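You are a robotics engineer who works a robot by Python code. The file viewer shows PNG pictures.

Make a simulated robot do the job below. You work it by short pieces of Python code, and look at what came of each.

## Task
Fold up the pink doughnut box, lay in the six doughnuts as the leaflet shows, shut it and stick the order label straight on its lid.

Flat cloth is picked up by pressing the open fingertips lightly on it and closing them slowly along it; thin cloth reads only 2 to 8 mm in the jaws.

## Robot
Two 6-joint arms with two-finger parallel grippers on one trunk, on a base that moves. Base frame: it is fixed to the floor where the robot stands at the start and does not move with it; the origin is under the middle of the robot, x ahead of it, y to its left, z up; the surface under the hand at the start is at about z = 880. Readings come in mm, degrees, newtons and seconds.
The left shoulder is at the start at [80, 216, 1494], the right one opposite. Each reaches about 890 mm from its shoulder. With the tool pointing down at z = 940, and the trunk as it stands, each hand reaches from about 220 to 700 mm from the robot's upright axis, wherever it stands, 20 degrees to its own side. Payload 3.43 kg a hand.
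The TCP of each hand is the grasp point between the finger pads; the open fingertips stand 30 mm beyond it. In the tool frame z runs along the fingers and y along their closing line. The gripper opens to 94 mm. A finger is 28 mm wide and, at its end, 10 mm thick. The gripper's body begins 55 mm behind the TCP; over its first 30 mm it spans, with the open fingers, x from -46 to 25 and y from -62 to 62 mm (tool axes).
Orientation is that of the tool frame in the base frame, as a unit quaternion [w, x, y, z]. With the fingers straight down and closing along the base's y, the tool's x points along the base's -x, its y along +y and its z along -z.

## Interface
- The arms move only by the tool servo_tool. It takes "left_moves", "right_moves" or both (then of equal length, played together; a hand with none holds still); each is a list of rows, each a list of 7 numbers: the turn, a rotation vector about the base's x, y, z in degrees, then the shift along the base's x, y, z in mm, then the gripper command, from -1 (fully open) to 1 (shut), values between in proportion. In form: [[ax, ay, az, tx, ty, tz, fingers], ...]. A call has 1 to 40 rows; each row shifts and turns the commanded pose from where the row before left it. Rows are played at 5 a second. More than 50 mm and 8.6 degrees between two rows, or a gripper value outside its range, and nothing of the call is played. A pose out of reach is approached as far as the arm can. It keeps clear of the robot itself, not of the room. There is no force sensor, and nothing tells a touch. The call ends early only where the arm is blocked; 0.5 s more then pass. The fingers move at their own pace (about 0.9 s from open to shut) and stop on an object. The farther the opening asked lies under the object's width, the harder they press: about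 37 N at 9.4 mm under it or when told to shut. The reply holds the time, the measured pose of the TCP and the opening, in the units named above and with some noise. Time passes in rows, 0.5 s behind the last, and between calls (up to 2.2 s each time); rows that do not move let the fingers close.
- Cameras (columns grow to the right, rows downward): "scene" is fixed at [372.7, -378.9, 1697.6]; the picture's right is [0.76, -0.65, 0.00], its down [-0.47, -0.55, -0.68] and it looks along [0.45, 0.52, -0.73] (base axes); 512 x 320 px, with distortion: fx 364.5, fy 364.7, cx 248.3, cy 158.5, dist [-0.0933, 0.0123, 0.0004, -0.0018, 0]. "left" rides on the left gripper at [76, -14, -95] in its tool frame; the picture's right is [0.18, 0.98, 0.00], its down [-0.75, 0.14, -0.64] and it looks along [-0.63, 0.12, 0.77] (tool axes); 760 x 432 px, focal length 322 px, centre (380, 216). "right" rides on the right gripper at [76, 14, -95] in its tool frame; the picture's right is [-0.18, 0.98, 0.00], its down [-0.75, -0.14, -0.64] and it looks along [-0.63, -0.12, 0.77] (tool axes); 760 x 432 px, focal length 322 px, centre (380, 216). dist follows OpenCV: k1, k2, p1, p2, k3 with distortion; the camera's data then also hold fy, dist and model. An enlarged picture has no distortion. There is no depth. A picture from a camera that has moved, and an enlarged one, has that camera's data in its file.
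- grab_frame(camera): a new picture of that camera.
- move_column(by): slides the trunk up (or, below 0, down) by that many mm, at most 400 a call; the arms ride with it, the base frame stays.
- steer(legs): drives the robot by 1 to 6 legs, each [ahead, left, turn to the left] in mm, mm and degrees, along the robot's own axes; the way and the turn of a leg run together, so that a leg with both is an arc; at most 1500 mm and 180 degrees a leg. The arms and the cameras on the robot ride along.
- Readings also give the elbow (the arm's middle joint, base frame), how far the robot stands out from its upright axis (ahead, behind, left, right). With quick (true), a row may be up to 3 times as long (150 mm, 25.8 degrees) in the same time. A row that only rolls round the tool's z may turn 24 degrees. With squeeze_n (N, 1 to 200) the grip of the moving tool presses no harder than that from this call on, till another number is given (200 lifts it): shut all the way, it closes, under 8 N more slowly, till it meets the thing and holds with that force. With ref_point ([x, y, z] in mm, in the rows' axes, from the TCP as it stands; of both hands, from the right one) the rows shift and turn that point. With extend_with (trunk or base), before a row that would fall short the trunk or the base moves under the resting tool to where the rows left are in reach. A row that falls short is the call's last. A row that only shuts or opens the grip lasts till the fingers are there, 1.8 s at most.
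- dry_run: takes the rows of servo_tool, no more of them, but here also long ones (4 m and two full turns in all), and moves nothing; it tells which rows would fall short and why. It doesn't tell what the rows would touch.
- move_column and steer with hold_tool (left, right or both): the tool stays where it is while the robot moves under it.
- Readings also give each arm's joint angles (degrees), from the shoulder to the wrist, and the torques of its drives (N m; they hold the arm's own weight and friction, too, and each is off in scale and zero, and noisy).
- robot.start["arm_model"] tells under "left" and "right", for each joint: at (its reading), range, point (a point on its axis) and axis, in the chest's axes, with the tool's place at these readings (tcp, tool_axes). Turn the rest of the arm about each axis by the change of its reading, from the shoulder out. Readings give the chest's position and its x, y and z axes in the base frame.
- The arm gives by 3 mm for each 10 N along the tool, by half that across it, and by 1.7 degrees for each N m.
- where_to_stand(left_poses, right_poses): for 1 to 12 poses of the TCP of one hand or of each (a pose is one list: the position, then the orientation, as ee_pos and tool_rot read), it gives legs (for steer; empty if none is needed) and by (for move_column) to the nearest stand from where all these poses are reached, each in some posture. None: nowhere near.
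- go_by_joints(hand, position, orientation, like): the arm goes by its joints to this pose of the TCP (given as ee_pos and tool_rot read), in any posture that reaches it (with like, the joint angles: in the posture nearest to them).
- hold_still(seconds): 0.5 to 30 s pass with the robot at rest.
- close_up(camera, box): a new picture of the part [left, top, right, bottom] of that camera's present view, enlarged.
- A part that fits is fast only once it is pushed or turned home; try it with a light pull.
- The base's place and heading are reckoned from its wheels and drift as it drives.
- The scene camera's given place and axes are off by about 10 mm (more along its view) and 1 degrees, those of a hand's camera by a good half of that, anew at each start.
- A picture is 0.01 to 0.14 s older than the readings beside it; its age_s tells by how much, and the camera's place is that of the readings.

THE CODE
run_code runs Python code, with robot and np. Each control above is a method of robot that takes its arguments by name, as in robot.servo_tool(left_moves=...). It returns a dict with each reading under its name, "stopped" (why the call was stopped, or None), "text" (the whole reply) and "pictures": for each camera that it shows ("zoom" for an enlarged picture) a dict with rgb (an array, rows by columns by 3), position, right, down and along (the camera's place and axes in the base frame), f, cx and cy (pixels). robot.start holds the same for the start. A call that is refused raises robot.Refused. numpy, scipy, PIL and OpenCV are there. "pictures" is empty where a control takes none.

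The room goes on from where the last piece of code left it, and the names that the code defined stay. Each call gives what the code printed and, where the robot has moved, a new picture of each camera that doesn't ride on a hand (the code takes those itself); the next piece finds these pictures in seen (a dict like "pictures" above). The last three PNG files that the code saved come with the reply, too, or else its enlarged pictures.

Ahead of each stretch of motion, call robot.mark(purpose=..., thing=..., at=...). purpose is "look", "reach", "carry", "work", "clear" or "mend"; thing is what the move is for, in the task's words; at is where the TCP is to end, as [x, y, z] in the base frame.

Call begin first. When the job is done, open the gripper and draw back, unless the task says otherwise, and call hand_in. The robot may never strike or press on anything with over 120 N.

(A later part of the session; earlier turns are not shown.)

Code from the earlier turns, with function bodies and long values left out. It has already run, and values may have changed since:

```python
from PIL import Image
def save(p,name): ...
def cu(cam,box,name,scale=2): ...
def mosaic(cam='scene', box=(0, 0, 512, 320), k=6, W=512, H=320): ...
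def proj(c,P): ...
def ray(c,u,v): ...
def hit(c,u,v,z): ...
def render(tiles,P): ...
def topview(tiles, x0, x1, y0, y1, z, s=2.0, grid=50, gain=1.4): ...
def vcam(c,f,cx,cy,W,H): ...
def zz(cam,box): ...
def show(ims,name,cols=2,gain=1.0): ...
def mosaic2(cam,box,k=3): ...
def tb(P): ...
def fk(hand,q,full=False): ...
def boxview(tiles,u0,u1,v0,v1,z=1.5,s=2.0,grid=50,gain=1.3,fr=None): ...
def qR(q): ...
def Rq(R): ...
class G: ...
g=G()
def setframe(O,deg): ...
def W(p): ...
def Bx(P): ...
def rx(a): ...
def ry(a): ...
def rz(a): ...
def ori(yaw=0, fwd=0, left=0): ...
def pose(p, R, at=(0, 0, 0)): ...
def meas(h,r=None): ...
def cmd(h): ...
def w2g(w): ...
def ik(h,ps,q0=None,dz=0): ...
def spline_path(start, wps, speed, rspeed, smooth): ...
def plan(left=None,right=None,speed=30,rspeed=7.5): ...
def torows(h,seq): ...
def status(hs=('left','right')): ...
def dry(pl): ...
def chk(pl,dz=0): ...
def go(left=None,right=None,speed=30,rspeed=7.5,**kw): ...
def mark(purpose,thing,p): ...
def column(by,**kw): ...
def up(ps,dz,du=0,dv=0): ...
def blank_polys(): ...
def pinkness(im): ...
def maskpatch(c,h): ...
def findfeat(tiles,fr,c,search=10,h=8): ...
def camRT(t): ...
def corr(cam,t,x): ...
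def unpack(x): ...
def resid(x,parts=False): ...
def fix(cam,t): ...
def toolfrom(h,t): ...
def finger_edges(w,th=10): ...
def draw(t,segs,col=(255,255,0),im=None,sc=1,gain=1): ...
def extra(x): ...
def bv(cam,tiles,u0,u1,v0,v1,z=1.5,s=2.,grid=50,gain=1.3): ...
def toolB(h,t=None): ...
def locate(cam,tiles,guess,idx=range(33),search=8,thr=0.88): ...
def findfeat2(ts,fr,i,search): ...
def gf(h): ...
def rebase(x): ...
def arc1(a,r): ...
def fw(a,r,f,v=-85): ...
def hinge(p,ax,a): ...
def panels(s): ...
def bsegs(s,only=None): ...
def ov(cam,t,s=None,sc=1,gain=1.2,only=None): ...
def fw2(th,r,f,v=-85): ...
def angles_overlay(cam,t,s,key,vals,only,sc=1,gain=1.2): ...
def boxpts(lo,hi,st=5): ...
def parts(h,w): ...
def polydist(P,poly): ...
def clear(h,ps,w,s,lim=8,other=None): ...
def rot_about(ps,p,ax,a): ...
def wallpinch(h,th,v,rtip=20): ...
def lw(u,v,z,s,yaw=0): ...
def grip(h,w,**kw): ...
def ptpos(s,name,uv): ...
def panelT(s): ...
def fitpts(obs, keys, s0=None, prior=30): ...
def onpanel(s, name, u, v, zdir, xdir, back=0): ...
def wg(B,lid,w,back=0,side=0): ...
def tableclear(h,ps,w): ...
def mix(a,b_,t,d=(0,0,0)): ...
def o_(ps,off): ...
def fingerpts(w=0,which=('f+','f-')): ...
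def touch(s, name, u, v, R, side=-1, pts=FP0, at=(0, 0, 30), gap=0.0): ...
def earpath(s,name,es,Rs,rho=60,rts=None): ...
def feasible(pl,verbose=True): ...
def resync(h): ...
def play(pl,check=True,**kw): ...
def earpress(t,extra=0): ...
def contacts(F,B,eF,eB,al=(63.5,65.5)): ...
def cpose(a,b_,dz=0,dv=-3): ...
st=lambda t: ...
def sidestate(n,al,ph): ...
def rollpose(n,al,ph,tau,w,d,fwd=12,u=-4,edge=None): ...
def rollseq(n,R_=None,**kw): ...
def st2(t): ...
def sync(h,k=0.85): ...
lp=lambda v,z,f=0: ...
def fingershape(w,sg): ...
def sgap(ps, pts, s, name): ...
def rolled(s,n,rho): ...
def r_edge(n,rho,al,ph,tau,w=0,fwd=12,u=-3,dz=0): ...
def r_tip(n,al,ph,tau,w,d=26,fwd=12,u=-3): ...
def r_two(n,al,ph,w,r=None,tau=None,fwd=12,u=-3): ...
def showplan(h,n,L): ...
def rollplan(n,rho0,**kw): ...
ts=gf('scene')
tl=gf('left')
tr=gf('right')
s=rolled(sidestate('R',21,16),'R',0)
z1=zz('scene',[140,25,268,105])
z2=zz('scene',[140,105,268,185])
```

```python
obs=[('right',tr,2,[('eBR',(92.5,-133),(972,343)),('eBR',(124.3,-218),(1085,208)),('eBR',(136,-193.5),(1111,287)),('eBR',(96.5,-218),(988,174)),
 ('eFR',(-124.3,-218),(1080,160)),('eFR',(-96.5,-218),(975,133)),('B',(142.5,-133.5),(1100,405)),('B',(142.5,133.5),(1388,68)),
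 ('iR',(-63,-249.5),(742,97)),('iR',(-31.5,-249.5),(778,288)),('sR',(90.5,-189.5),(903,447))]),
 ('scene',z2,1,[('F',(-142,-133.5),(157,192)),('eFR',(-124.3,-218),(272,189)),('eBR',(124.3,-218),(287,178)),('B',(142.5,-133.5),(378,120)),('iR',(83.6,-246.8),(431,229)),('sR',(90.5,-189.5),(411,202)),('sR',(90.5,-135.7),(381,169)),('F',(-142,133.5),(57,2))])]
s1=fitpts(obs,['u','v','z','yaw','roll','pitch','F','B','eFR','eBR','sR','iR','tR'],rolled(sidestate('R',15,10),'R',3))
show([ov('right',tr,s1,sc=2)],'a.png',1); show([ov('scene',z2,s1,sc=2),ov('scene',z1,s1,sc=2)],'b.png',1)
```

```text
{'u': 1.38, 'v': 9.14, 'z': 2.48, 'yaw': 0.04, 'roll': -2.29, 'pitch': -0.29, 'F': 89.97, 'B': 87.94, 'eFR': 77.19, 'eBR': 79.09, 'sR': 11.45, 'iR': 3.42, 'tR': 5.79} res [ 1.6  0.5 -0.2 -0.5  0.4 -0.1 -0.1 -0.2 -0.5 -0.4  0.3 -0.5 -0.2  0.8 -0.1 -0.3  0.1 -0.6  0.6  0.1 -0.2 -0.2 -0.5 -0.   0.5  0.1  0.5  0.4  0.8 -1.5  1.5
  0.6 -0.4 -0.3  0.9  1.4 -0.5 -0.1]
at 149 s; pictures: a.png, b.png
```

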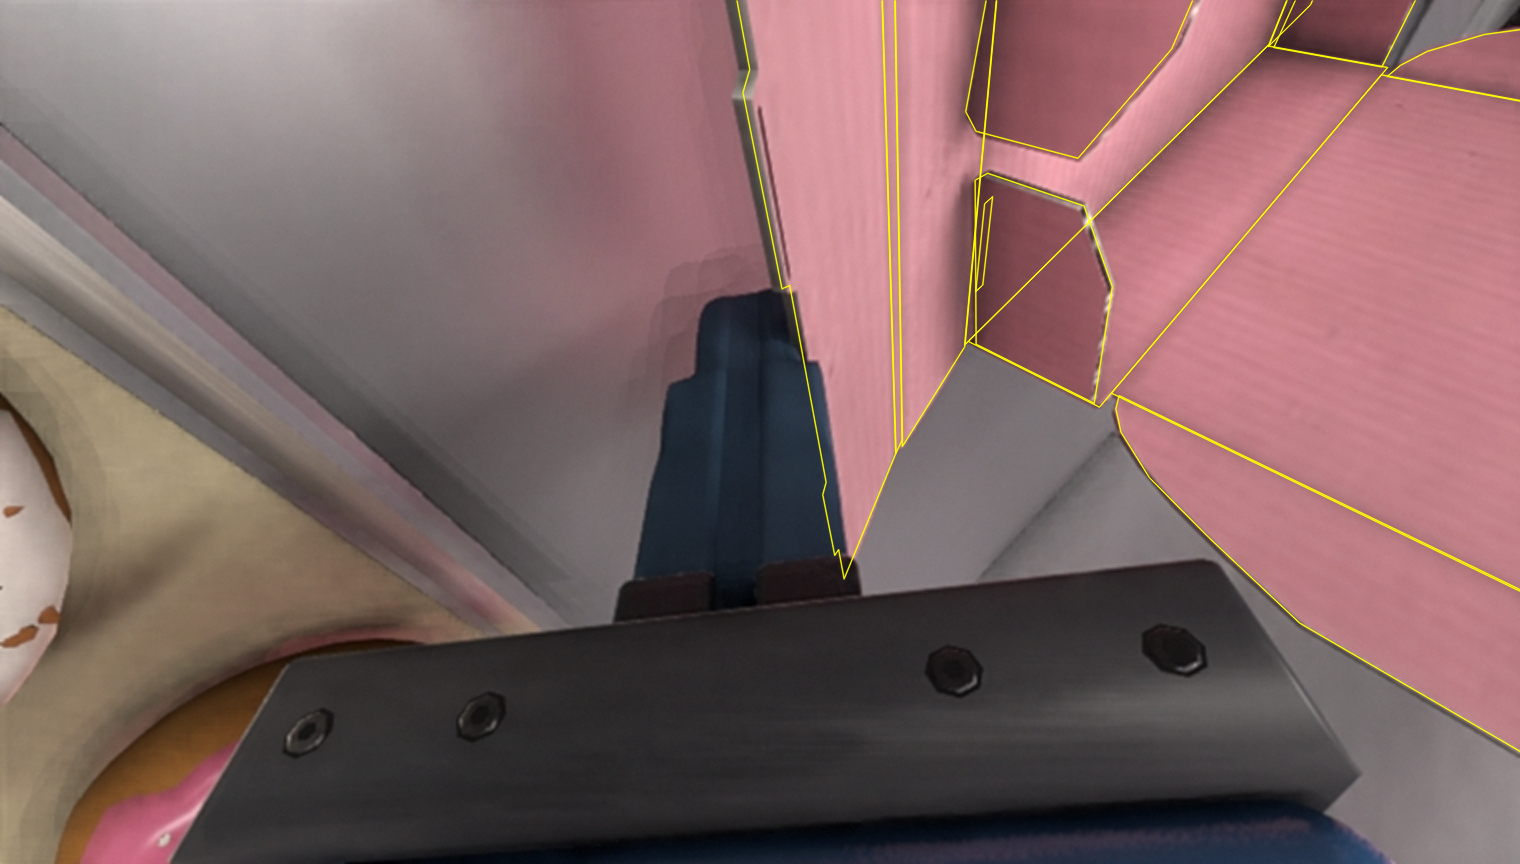

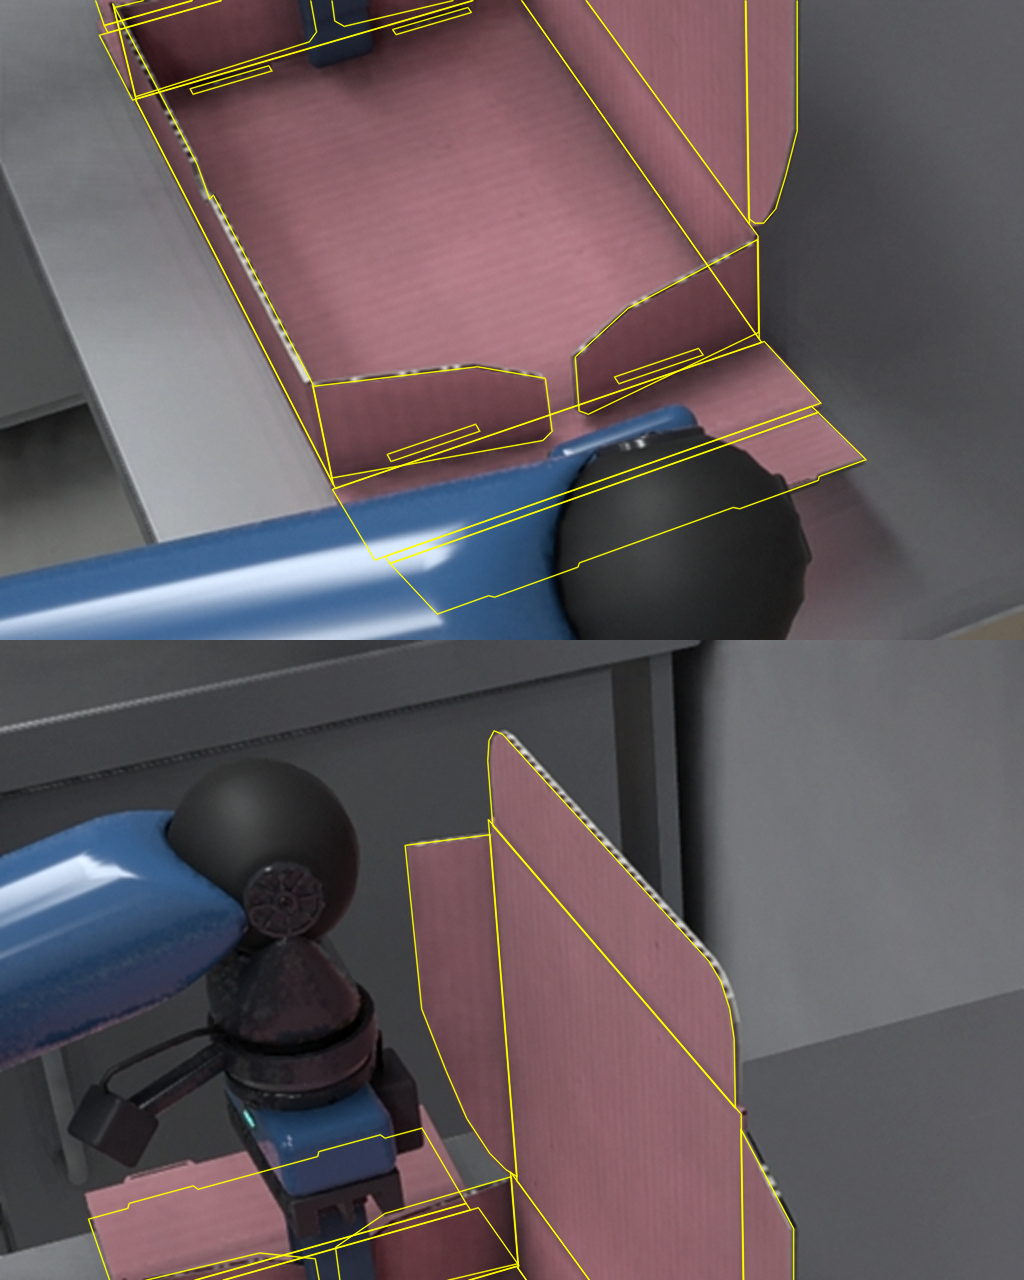

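```python
P,R=toolfrom('right',tr); Pb=Bx(P); Rb=g.B.T@R
e=(panelT(s1)['iR']@[-3,-246.8,0,1])[:3]; print('edge in tool',(e-Pb)@Rb, 'tool',Pb, meas('right')[0], cmd('right')[0])
rebase([1.4,9.0,0])
g.s.update(F=89,B=88,eFR=77,eBR=79,eFL=94,eBL=94)
def r_notch(n,rho,al,ph,tau,w=0,fwd=12,u=-3):
    sv=1 if n=='L' else -1; s=rolled(sidestate(n,al,ph),n,rho); p=(panelT(s)['i'+n]@[u,sv*246.8,0,1])[:3]
    return pose(p,ori(0,fwd,-sv*tau),(0,-sv*(w/2+10),10.5)),w,s
A2=[r_notch('R',0,19,15,41),r_notch('R',0,25,20,43)]
B2=[r_tip('R',31,24,47,0,d=32),r_tip('R',39,31,52,12,d=30),r_tip('R',48,41,58,24,d=28),r_tip('R',55,54,62,33,d=27)]
_,B_,C=rollplan('R',0)
status()
showplan('right','R',A2+B2+B_[4:]+C)
print([x[0][0].round(1) for x in A2+B2+B_[4:]])
show([ts],'a.png',1)
```

```text
edge in tool [-0.52  9.34 12.9 ] tool [  -4.8  -247.23   46.34] [  -4.18 -246.65   47.85] [  -4.04 -245.98   48.67]
left tcp [  0.1 126.9  35.6] err [ 0.2 -2.4  7.4] rot err [-0.2 -0.3 -0.1] w 6.6 q [-6, 16, 0, 87, 0, -103, 6]
right tcp [  -5.6 -255.7   47.9] err [-0.1 -0.7 -0.8] rot err [ 0.1  0.2 -0.1] w 0.0 q [17, 10, 0, 88, 42, -95, -7]
19 15 tau 41 0 P [-230.2   28.1] O [-230.2   28.1] [ 88.  43. -95.] 0.0 ['hands 299'] body z 52
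25 20 tau 43 0 P [-220.8   42. ] O [-220.8   42. ] [ 90.  45. -96.] 0.0 ['hands 288'] body z 62
31 24 tau 47 0 P [-211.5   50.2] O [-211.5   50.2] [ 90.  48. -97.] 0.0 ['hands 278'] body z 64
39 31 tau 52 12 P [-198.4   59.4] O [-205.8   50. ] [ 88.  53. -96.] 0.0 ['hands 264'] body z 60
48 41 tau 58 24 P [-181.8   67. ] O [-194.5   46.7] [ 85.  59. -95.] 0.0 ['hands 248'] body z 52
55 54 tau 62 33 P [-166.    70.8] O [-181.5   41.7] [ 82.  63. -93.] 0.0 ['hands 232'] body z 45
62 73 tau 70 33 P [-148.7   71.4] O [-160.    40.4] [ 77.  70. -91.] 0.0 ['hands 216'] body z 32
71 81 tau 55 33 P [-134.4   70.8] O [-153.4   43.8] [ 89.  56. -90.] 0.0 ['hands 200'] body z 58
81 89 tau 38 33 P [-119.6   66.8] O [-145.4   46.2] [ 98.  38. -91.] 0.0 ['hands 184'] body z 84
89 98 tau 22 33 P [-108.2   59.8] O [-138.7   47.2] [102.  20. -95.] 0.0 ['hands 173'] body z 105
90 112 tau 10 33 P [-104.5   51.7] O [-137.   46.] [101.   7. -97.] 0.0 ['hands 155'] body z 116
90 126 tau 5 29 P [-107.9   45.7] O [-136.8   43.2] [100.   1. -98.] 0.0 ['hands 149'] body z 117
90 138 tau 2 29 P [-109.   38.] O [-138.   37.] [ 98.  -2. -98.] 0.0 ['hands 146'] body z 113
90 147 tau 0 29 P [-109.7   31. ] O [-138.7   31. ] [ 97.  -4. -97.] 0.0 ['hands 142'] body z 109
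90 153 tau 0 29 P [-109.8   22.7] O [-138.8   22.7] [ 96.  -4. -96.] 0.0 ['hands 141'] body z 101
90 156 tau 0 29 P [-109.8   17.5] O [-138.8   17.5] [ 95.  -4. -95.] 0.0 ['hands 141'] body z 95
[array([  -5.2, -249.4,   50.3]), array([  -5.2, -240.8,   63.5]), array([  -8.8, -233. ,   70.2]), array([  -8.8, -225.3,   72.8]), array([  -8.8, -213. ,   72.4]), array([  -8.8, -199.6,   70. ]), array([  -9.2, -181.9,   65.9]), array([  -9.2, -167.9,   74.1]), array([  -9.2, -150.8,   79.5]), array([  -9.2, -134.7,   80.6])]
at 149 s; pictures: a.png
```

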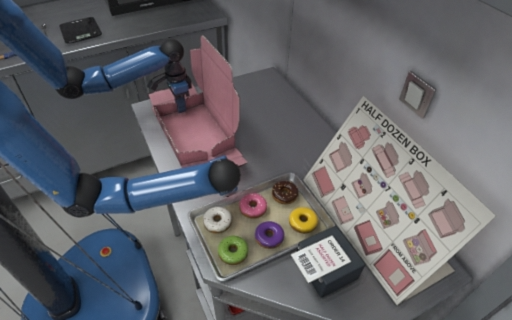

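```python
L0=cmd('left'); L1=up(rot_about(L0,[0,127,8],[1,0,0],3),-1.5)
print(L1[0],L1[1].round(2))
mark('work','pink doughnut box: right side wall',B2[-1][0][0])
pl=plan(right=[(p,w) for p,w,s in A2+B2[:2]],speed=12,rspeed=4)
n=len(pl['right']); pl['left']=[(mix(L0,L1,min(1,(i+1)/2)),g.w['left']) for i in range(n)]
play(pl); status()
ts=zz('scene',[140,105,268,185]); tr=gf('right')
s=B2[1][2]
show([ov('right',tr,s,sc=2)],'a.png',1); show([ov('scene',ts,s,sc=2)],'b.png',1)
```

```text
[ -0.1  128.15  26.79] [[-1.   -0.    0.  ]
 [-0.    1.    0.05]
 [-0.    0.05 -1.  ]]
left tcp [  0.3 127.   35.3] err [ 0.4 -1.1  8.5] rot err [-1.3 -0.3 -0.1] w 6.9 q [-6, 16, 0, 87, -2, -103, 6]
right tcp [ -10.1 -224.1   71.4] err [-1.3  1.2 -1.4] rot err [-0.3  0.  -0.4] w 11.6 q [17, 9, 0, 88, 53, -96, -4]
at 151 s; pictures: scene, a.png, b.png
```

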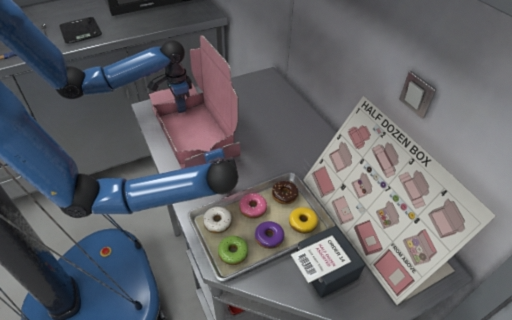

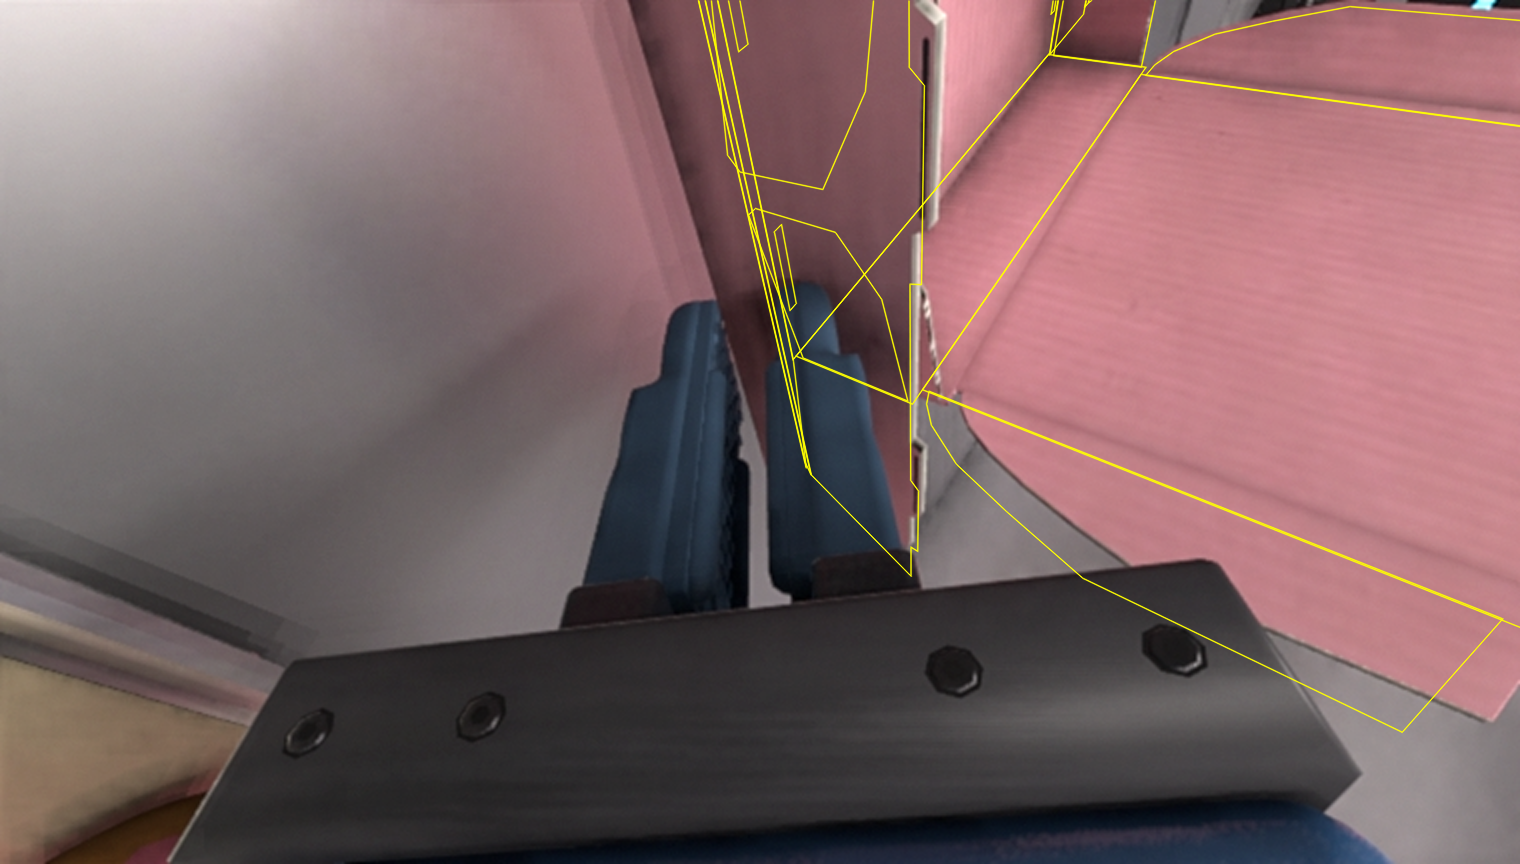

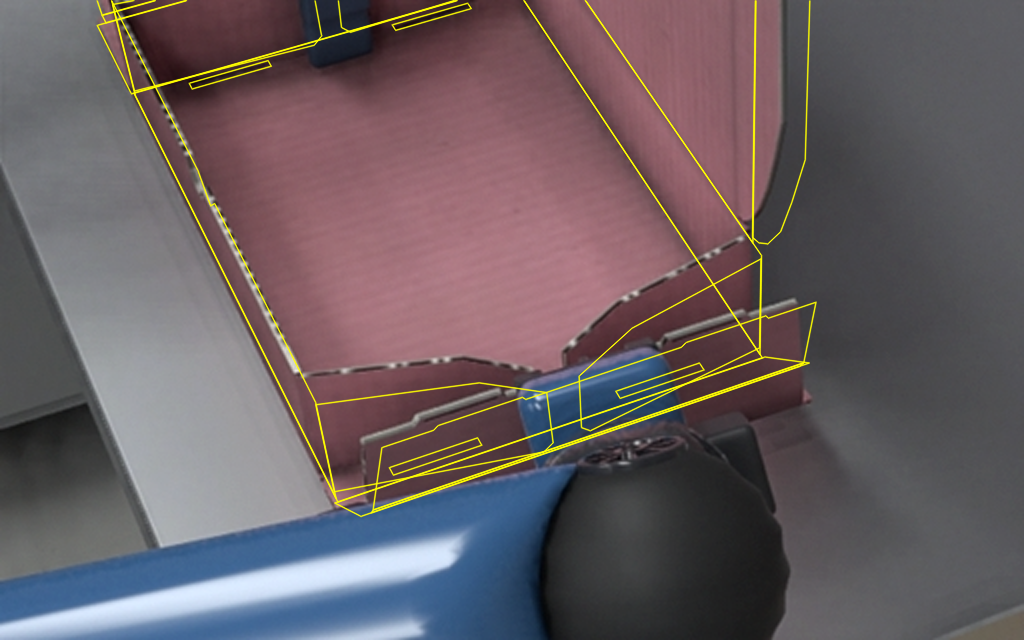

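```python
obs=[('right',tr,2,[('B',(142.5,-133.5),(947,402)),('iR',(-63,-249.5),(936,16)),('iR',(-31.5,-249.5),(933,224)),('iR',(31.5,-249.5),(922,445)),('iR',(63,-249.5),(923,510)),('wR',(295.5,-169),(1492,720))]),
 ('scene',ts,2,[('F',(-142,-133.5),(299,375)),('eBR',(124.3,-218),(564,348)),('eBR',(136,-193.5),(622,300)),('eFR',(-136,-193.5),(460,358)),('B',(142.5,-133.5),(750,235)),('iR',(83.6,-246.8),(795,301)),('iR',(-83.6,-246.8),(363,440)),('sR',(90.5,-189.5),(811,399)),('F',(-142,133.5),(114,4)),('iR',(-63,-249.5),(415,417)),('iR',(31.5,-249.5),(665,336))])]
s1=fitpts(obs,['u','v','z','yaw','roll','pitch','F','B','eFR','eBR','sR','iR','tR'],rolled(sidestate('R',25,55),'R',3))
tl=gf('left')
show([ov('right',tr,s1,sc=2)],'a.png',1); show([ov('scene',ts,s1,sc=2)],'b.png',1); show([ov('left',tl,s1,sc=2)],'c.png',1)
```

```text
{'u': -1.32, 'v': -0.05, 'z': 3.52, 'yaw': -0.87, 'roll': -3.64, 'pitch': -0.05, 'F': 88.96, 'B': 87.82, 'eFR': 76.7, 'eBR': 79.55, 'sR': 11.9, 'iR': 32.18, 'tR': 43.39} res [-0.7  1.4  0.2 -1.3 -0.4 -0.9  0.3  0.  -0.5  0.7 -0.2 -0.3 -0.3 -0.4  0.1  0.2 -1.5  0.4  1.4 -0.1  0.3 -1.4  0.4 -0.3 -0.5  0.   0.4 -0.3 -0.7  0.   0.5
 -0.1 -0.1  0.3]
at 151 s; pictures: a.png, b.png, c.png
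```

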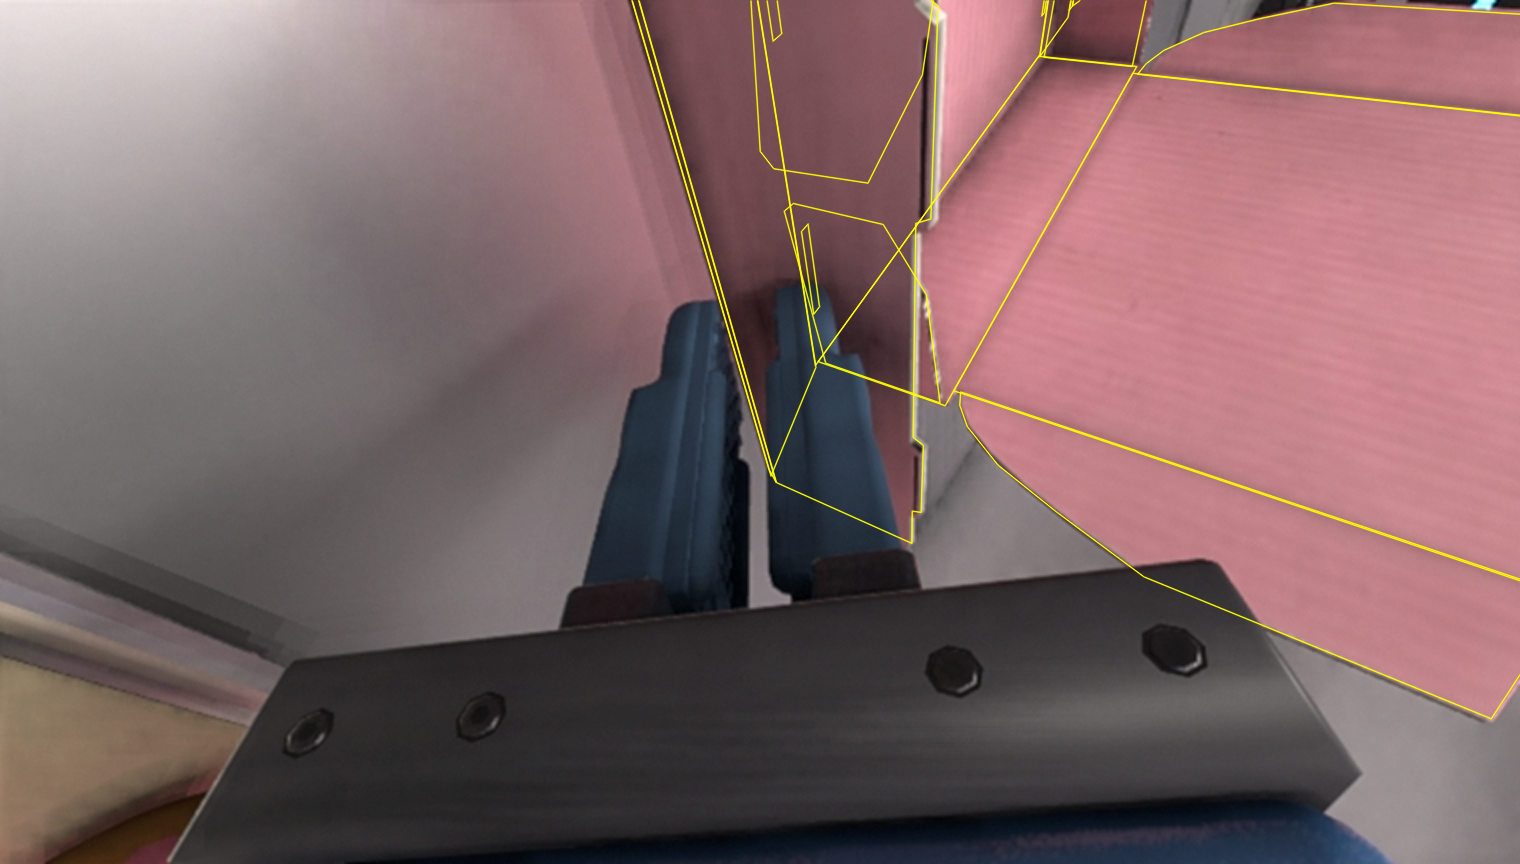

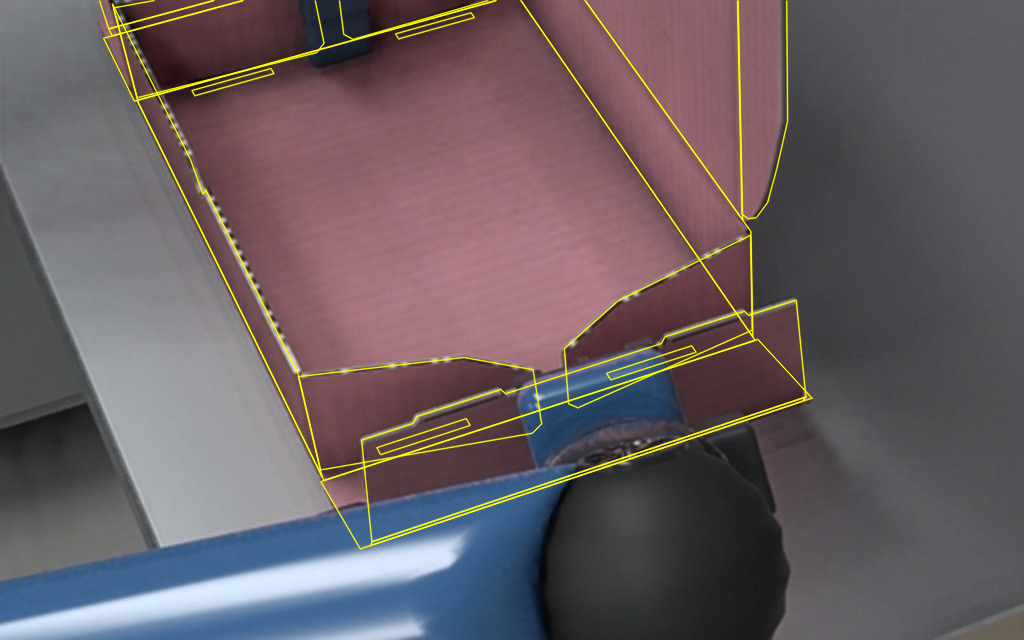

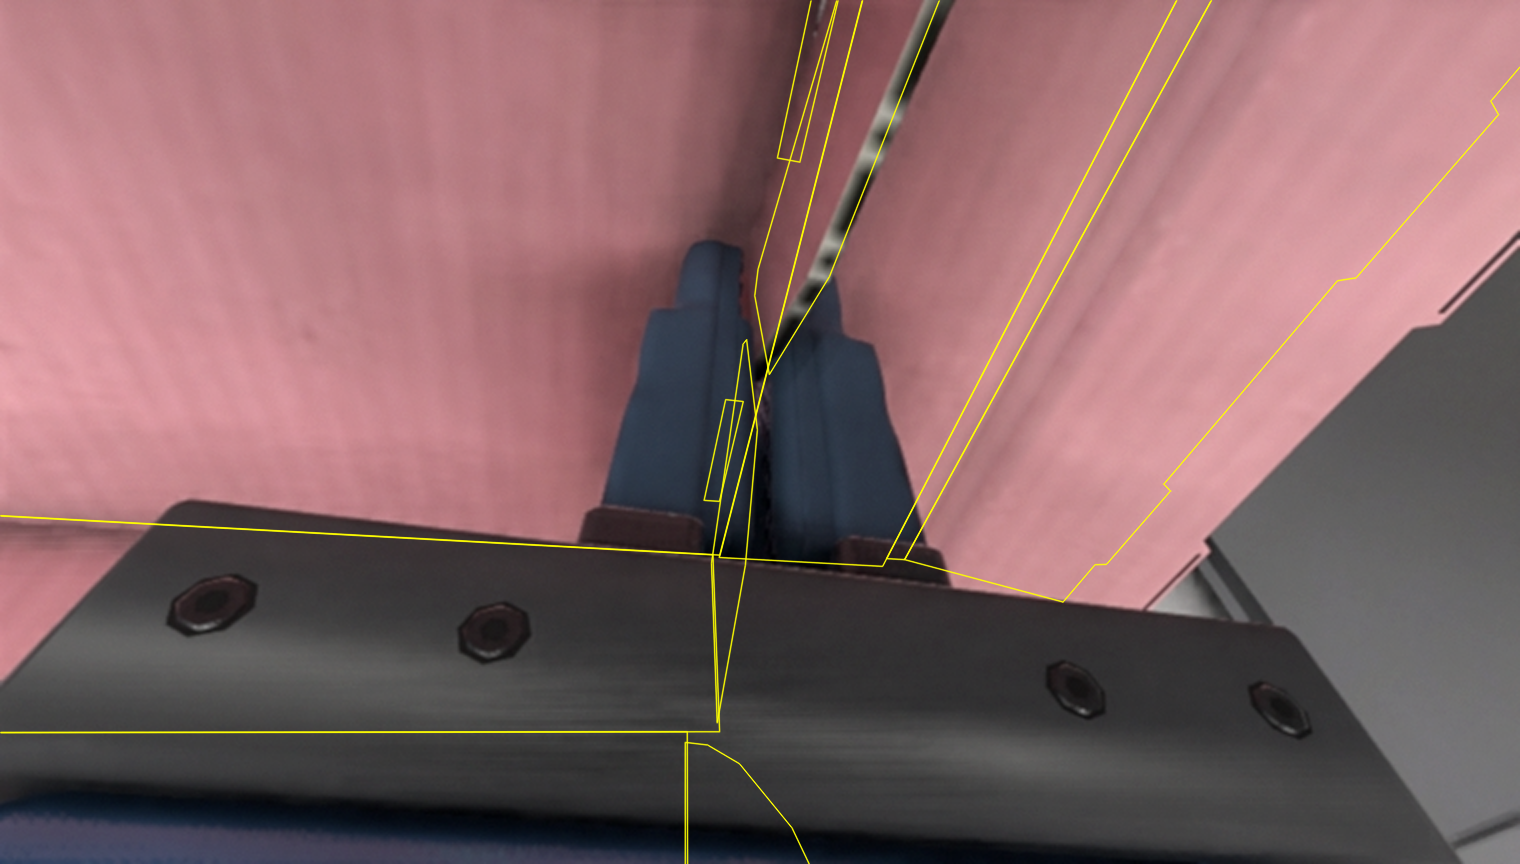

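```python
show([ts],'a.png',1)
```

```text
at 151 s; pictures: a.png
```

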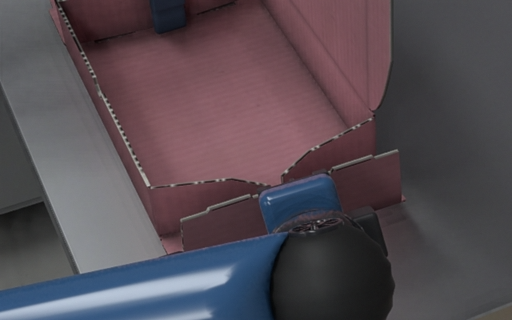

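```python
rebase([-1.3,0,-0.85])
g.s.update(F=89,B=88,eFR=77,eBR=79,sR=6,tR=22,iR=16)
s0=dict(g.s)
c0=cmd('right'); print(c0[0])
es=[77,95,115,135,155,170,180]
PF=earpath(s0,'eFR',es,[ori(0,f,0) for f in (12,11,9,7,5,4,4)],rho=55,rts=[24]*7)
st=up(PF[0],0,0,-6)
way=[(up(c0,12,0,-10),6),(pose([-20,-200,88],ori(0,14,34),(0,0,30)),0),(pose([-34,-172,72],ori(0,13,12),(0,0,30)),0),(up(st,20),0),(st,0)]
pl=plan(right=way,speed=22,rspeed=8); feasible(pl)
for ps,w in pl['right']: print((ps[0]+ps[1]@[0,0,30]).round(), clear('right',ps,w,s0,8))
pl2={'right':[(p,0) for p in PF]}; feasible(pl2)
for p,e in zip(PF,es): print(e,(p[0]+p[1]@[0,0,30]).round(1),clear('right',p,0,{**s0,'eFR':e},6,other=('left',meas('left'),7)))
show([ts],'a.png',1)
```

```text
[  -4.18 -225.34   72.79]
right 9 rows; ik err 0.0 margin 13 min [ -15    3    0   91   -3 -102   -2] max [ 18  10   0 113  52 -98  15]
[  -0. -211.   68.] []
[  -9. -206.   77.] []
[ -17. -201.   85.] []
[ -23. -193.   84.] []
[ -28. -184.   79.] []
[ -32. -175.   74.] []
[ -36. -171.   61.] []
[ -40. -169.   46.] []
[ -40. -169.   26.] ['f+~eFR 6']
right 7 rows; ik err 0.0 margin 9 min [ -27    4    0   98   -4 -106   16] max [-15  11   0 106  -2 -98  28]
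77 [ -40.2 -163.1   26.1] ['f+~eFR 0', 'hands 179']
95 [ -33.4 -146.    26.2] ['f+~eFR 0', 'hands 162']
115 [ -30.2 -130.5   26.2] ['f+~eFR 0', 'hands 145']
135 [ -33.5 -111.4   26.2] ['f+~eFR 0', 'hands 125']
155 [-45.6 -92.9  26. ] ['f+~eFR 0', 'hands 109']
170 [-60.4 -82.3  25.7] ['f+~eFR 0', 'f-~eFR 2', 'hands 100']
180 [-71.8 -78.   25.5] ['f+~F -0', 'f+~eFR 0', 'f-~F -0', 'f-~eFR 0', 'hands 98']
at 151 s; pictures: a.png
```

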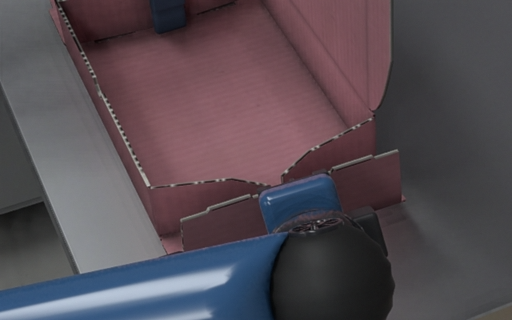

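```python
mark('reach','pink doughnut box: front right ear',st[0])
play(pl); status()
ts=zz('scene',[140,105,268,185]); tr=gf('right')
show([ov('right',tr,s0,sc=2)],'a.png',1); show([ov('scene',ts,s0,sc=2)],'b.png',1)
```

```text
left tcp [ -1.  125.7  34.6] err [-0.3 -2.5  7.8] rot err [-0.4 -0.4 -0.2] w 6.4 q [-7, 16, 0, 87, -3, -103, 6]
right tcp [ -43.4 -168.3   53. ] err [ 3.1  0.8 -2.5] rot err [-0.1 -0.3 -0.1] w 0.0 q [-14, 4, 0, 106, -3, -98, 15]
at 153 s; pictures: scene, a.png, b.png
```

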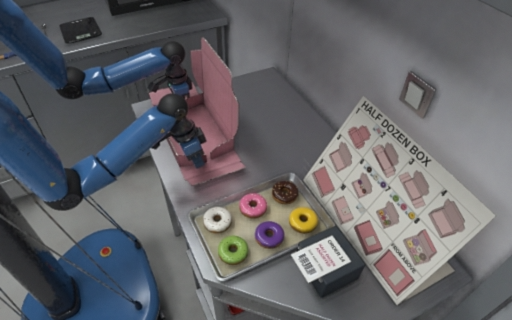

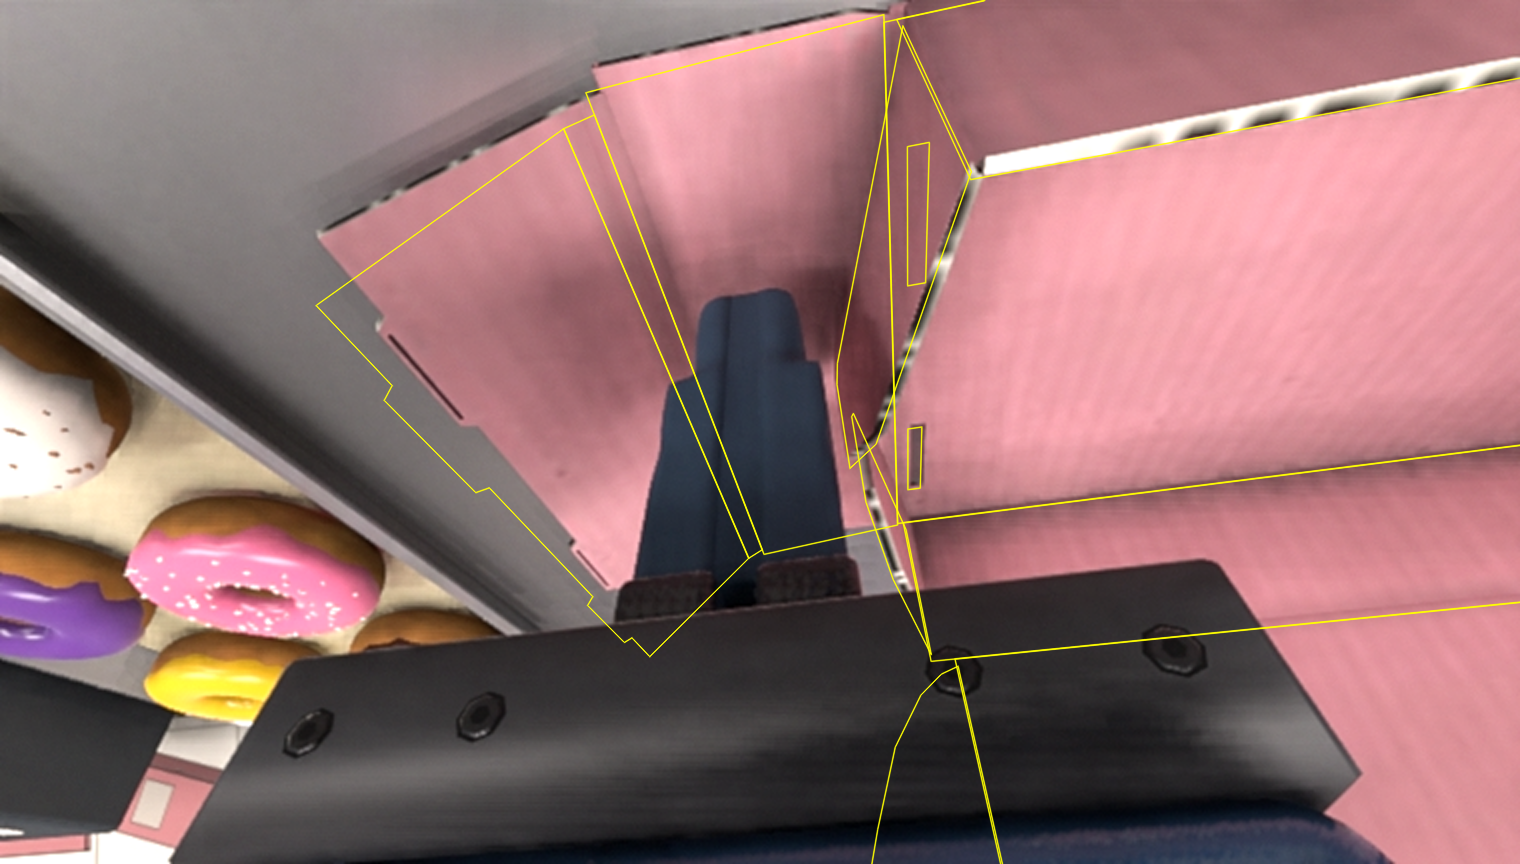

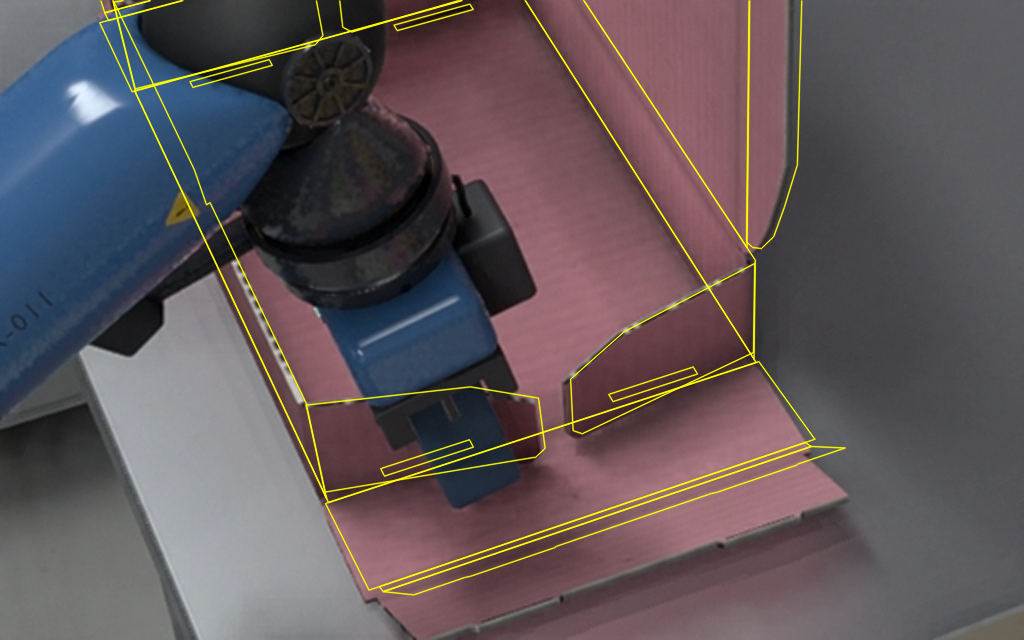

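```python
obs=[('right',tr,2,[('F',(-142,-133.5),(975,168)),('sR',(-90.5,-189.5,1.2),(594,68)),('iR',(-83.6,-246.8,1.2),(320,236)),('iR',(-63,-249.5,1.2),(378,329)),('iR',(-31.5,-249.5,1.2),(462,424)),('iR',(31.5,-249.5,1.2),(571,545))]),
 ('scene',ts,2,[('F',(-142,-133.5),(301,403)),('eBR',(124.3,-218),(566,383)),('eBR',(136,-193.5),(624,332)),('B',(142.5,-133.5),(753,263)),('iR',(83.6,-246.8),(847,498)),('iR',(63,-249.5),(802,519)),('iR',(-31.5,-249.5),(562,602)),('sR',(-90.5,-189.5),(366,601))])]
s1=fitpts(obs,['u','v','yaw','F','B','eBR','sR','iR','tR'],{**s0,'sR':0,'tR':10,'iR':5})
import linecache
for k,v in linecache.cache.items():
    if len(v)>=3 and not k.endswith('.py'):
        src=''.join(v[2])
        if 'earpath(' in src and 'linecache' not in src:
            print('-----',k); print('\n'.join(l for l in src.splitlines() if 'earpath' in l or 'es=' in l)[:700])
show([ov('scene',ts,s1,sc=2)],'b.png',1)
```

```text
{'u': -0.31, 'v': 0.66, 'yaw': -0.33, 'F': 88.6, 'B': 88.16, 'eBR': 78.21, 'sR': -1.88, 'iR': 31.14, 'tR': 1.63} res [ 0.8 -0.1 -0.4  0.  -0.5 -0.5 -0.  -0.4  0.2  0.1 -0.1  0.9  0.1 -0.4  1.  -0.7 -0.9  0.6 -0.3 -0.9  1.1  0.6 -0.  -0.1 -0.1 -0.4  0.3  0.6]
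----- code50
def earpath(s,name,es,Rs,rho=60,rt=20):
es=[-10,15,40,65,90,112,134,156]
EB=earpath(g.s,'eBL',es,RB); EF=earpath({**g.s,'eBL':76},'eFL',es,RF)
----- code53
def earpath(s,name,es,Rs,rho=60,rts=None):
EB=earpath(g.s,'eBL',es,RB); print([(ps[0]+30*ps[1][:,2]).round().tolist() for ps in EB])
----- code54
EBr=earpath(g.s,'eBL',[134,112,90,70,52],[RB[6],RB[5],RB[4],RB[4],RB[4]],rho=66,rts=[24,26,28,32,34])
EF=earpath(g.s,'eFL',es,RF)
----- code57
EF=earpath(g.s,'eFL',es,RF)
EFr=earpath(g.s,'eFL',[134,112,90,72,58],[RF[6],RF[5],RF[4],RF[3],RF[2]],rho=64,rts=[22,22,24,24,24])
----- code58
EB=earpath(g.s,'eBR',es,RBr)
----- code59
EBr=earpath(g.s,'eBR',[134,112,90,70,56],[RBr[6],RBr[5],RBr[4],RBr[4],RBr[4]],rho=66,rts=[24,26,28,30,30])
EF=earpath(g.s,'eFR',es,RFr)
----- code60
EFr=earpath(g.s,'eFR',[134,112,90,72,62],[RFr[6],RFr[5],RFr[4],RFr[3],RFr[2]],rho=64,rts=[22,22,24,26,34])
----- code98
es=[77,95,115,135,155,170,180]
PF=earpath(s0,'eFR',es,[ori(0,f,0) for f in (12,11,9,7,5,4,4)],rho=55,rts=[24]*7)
at 153 s; pictures: b.png
```

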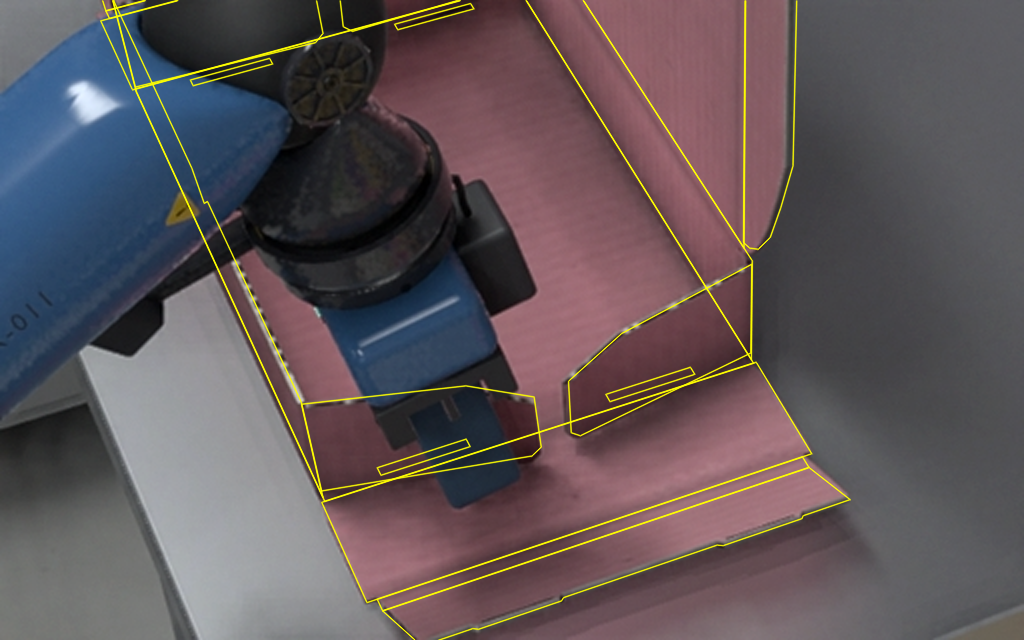

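```python
rebase([-0.3,0.66,-0.33]); g.s.update(F=88.6,B=88.1,eBR=78,sR=0,tR=16,iR=16); s0=dict(g.s)
print(sync('right'))
es=[77,95,115,135,155,170,179]
PF=earpath(s0,'eFR',es,[ori(0,f,0) for f in (12,11,9,7,5,4,4)],rho=55,rts=[24]*7)
mark('work','pink doughnut box: front right ear',PF[-1][0])
go(right=[(p,0,sp) for p,sp in zip(PF,(16,18,18,18,16,12,6))])
ts=zz('scene',[140,105,268,185]); tr=gf('right')
s={**s0,'eFR':178}
show([ov('right',tr,s,sc=2)],'a.png',1); show([ov('scene',ts,s,sc=2)],'b.png',1)
```

```text
[ 2.6  0.7 -2.4]
right tcp [-75.5 -77.1  55.3] err [-2.4  1.2 -0.3] rot err [ 0.  -0.3  0.1] w 0.0 q [-27, 8, 0, 101, -2, -106, 28]
at 155 s; pictures: scene, a.png, b.png
```

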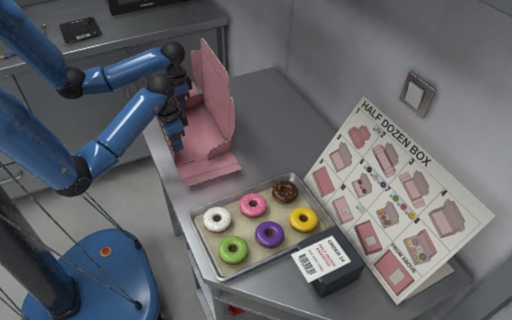

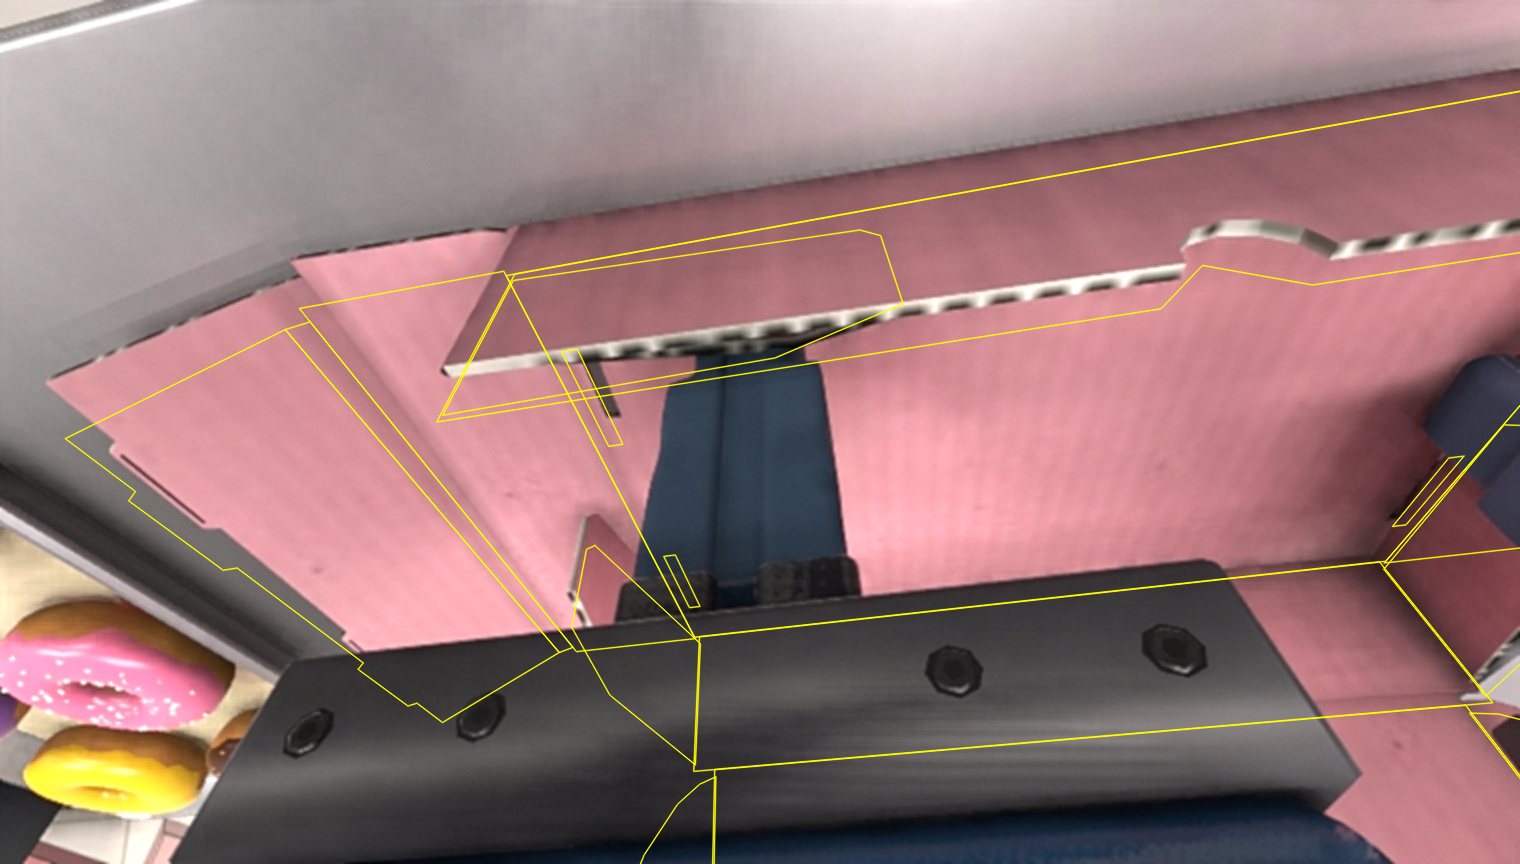

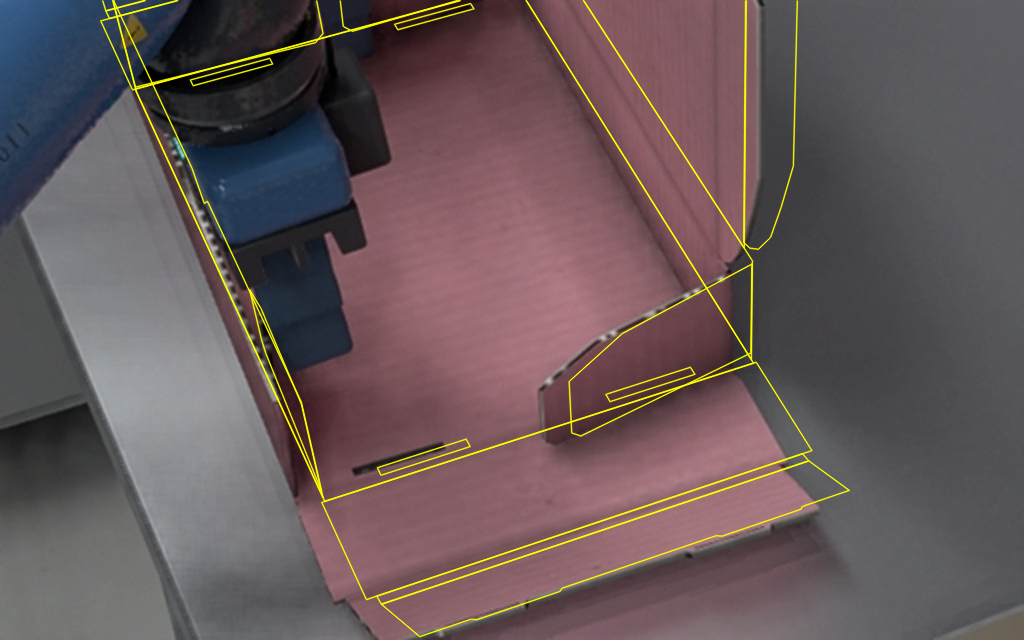

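```python
z1=zz('scene',[158,122,206,170]); tl=gf('left')
print(z1['rgb'].shape)
show([np.array(Image.fromarray(z1['rgb']).resize((z1['rgb'].shape[1]*3,z1['rgb'].shape[0]*3),Image.LANCZOS))],'a.png',1,1.6); show([ov('left',tl,s,sc=2)],'b.png',1)
obs=[('right',tr,2,[('F',(-142,-133.5),(447,372)),('sR',(-90.5,-189.5,1.2),(293,262)),('iR',(-83.6,-246.8,1.2),(48,383)),('F',(-142,-11),(1183,272)),('F',(-142,11),(1335,252))]),
 ('scene',ts,2,[('F',(-142,-133.5),(276,402)),('eBR',(124.3,-218),(541,389)),('eBR',(136,-193.5),(600,339)),('B',(142.5,-133.5),(729,270)),('iR',(83.6,-246.8),(818,509)),('base',(-65.5,-129.5),(353,472)),('base',(-29.2,-129.5),(443,446)),('sR',(-90.5,-189.5),(335,601))])]
s1=fitpts(obs,['u','v','yaw','F','B','eBR','iR'],s); status()
```

```text
(320, 512, 3)
{'u': -5.79, 'v': 2.31, 'yaw': -1.59, 'F': 89.69, 'B': 88.4, 'eBR': 77.45, 'iR': 11.46} res [-1.7  1.7 -2.1  1.5 -3.   1.4  3.   0.5  3.7  0.2 -0.3 -0.6  0.8 -0.4 -1.2  0.5  0.1 -0.7  1.   0.7 -0.2 -0.1 -0.1 -0.5 -0.5 -0.4]
left tcp [ -0.1 126.1  33.9] err [ 1.1 -1.4  7.1] rot err [-0.5 -0.3 -0.1] w 6.5 q [-7, 16, 0, 87, -3, -103, 6]
right tcp [-75.5 -77.1  55.3] err [-2.4  1.2 -0.3] rot err [ 0.  -0.3  0.1] w 0.0 q [-27, 8, 0, 101, -2, -106, 28]
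at 155 s; pictures: a.png, b.png
```

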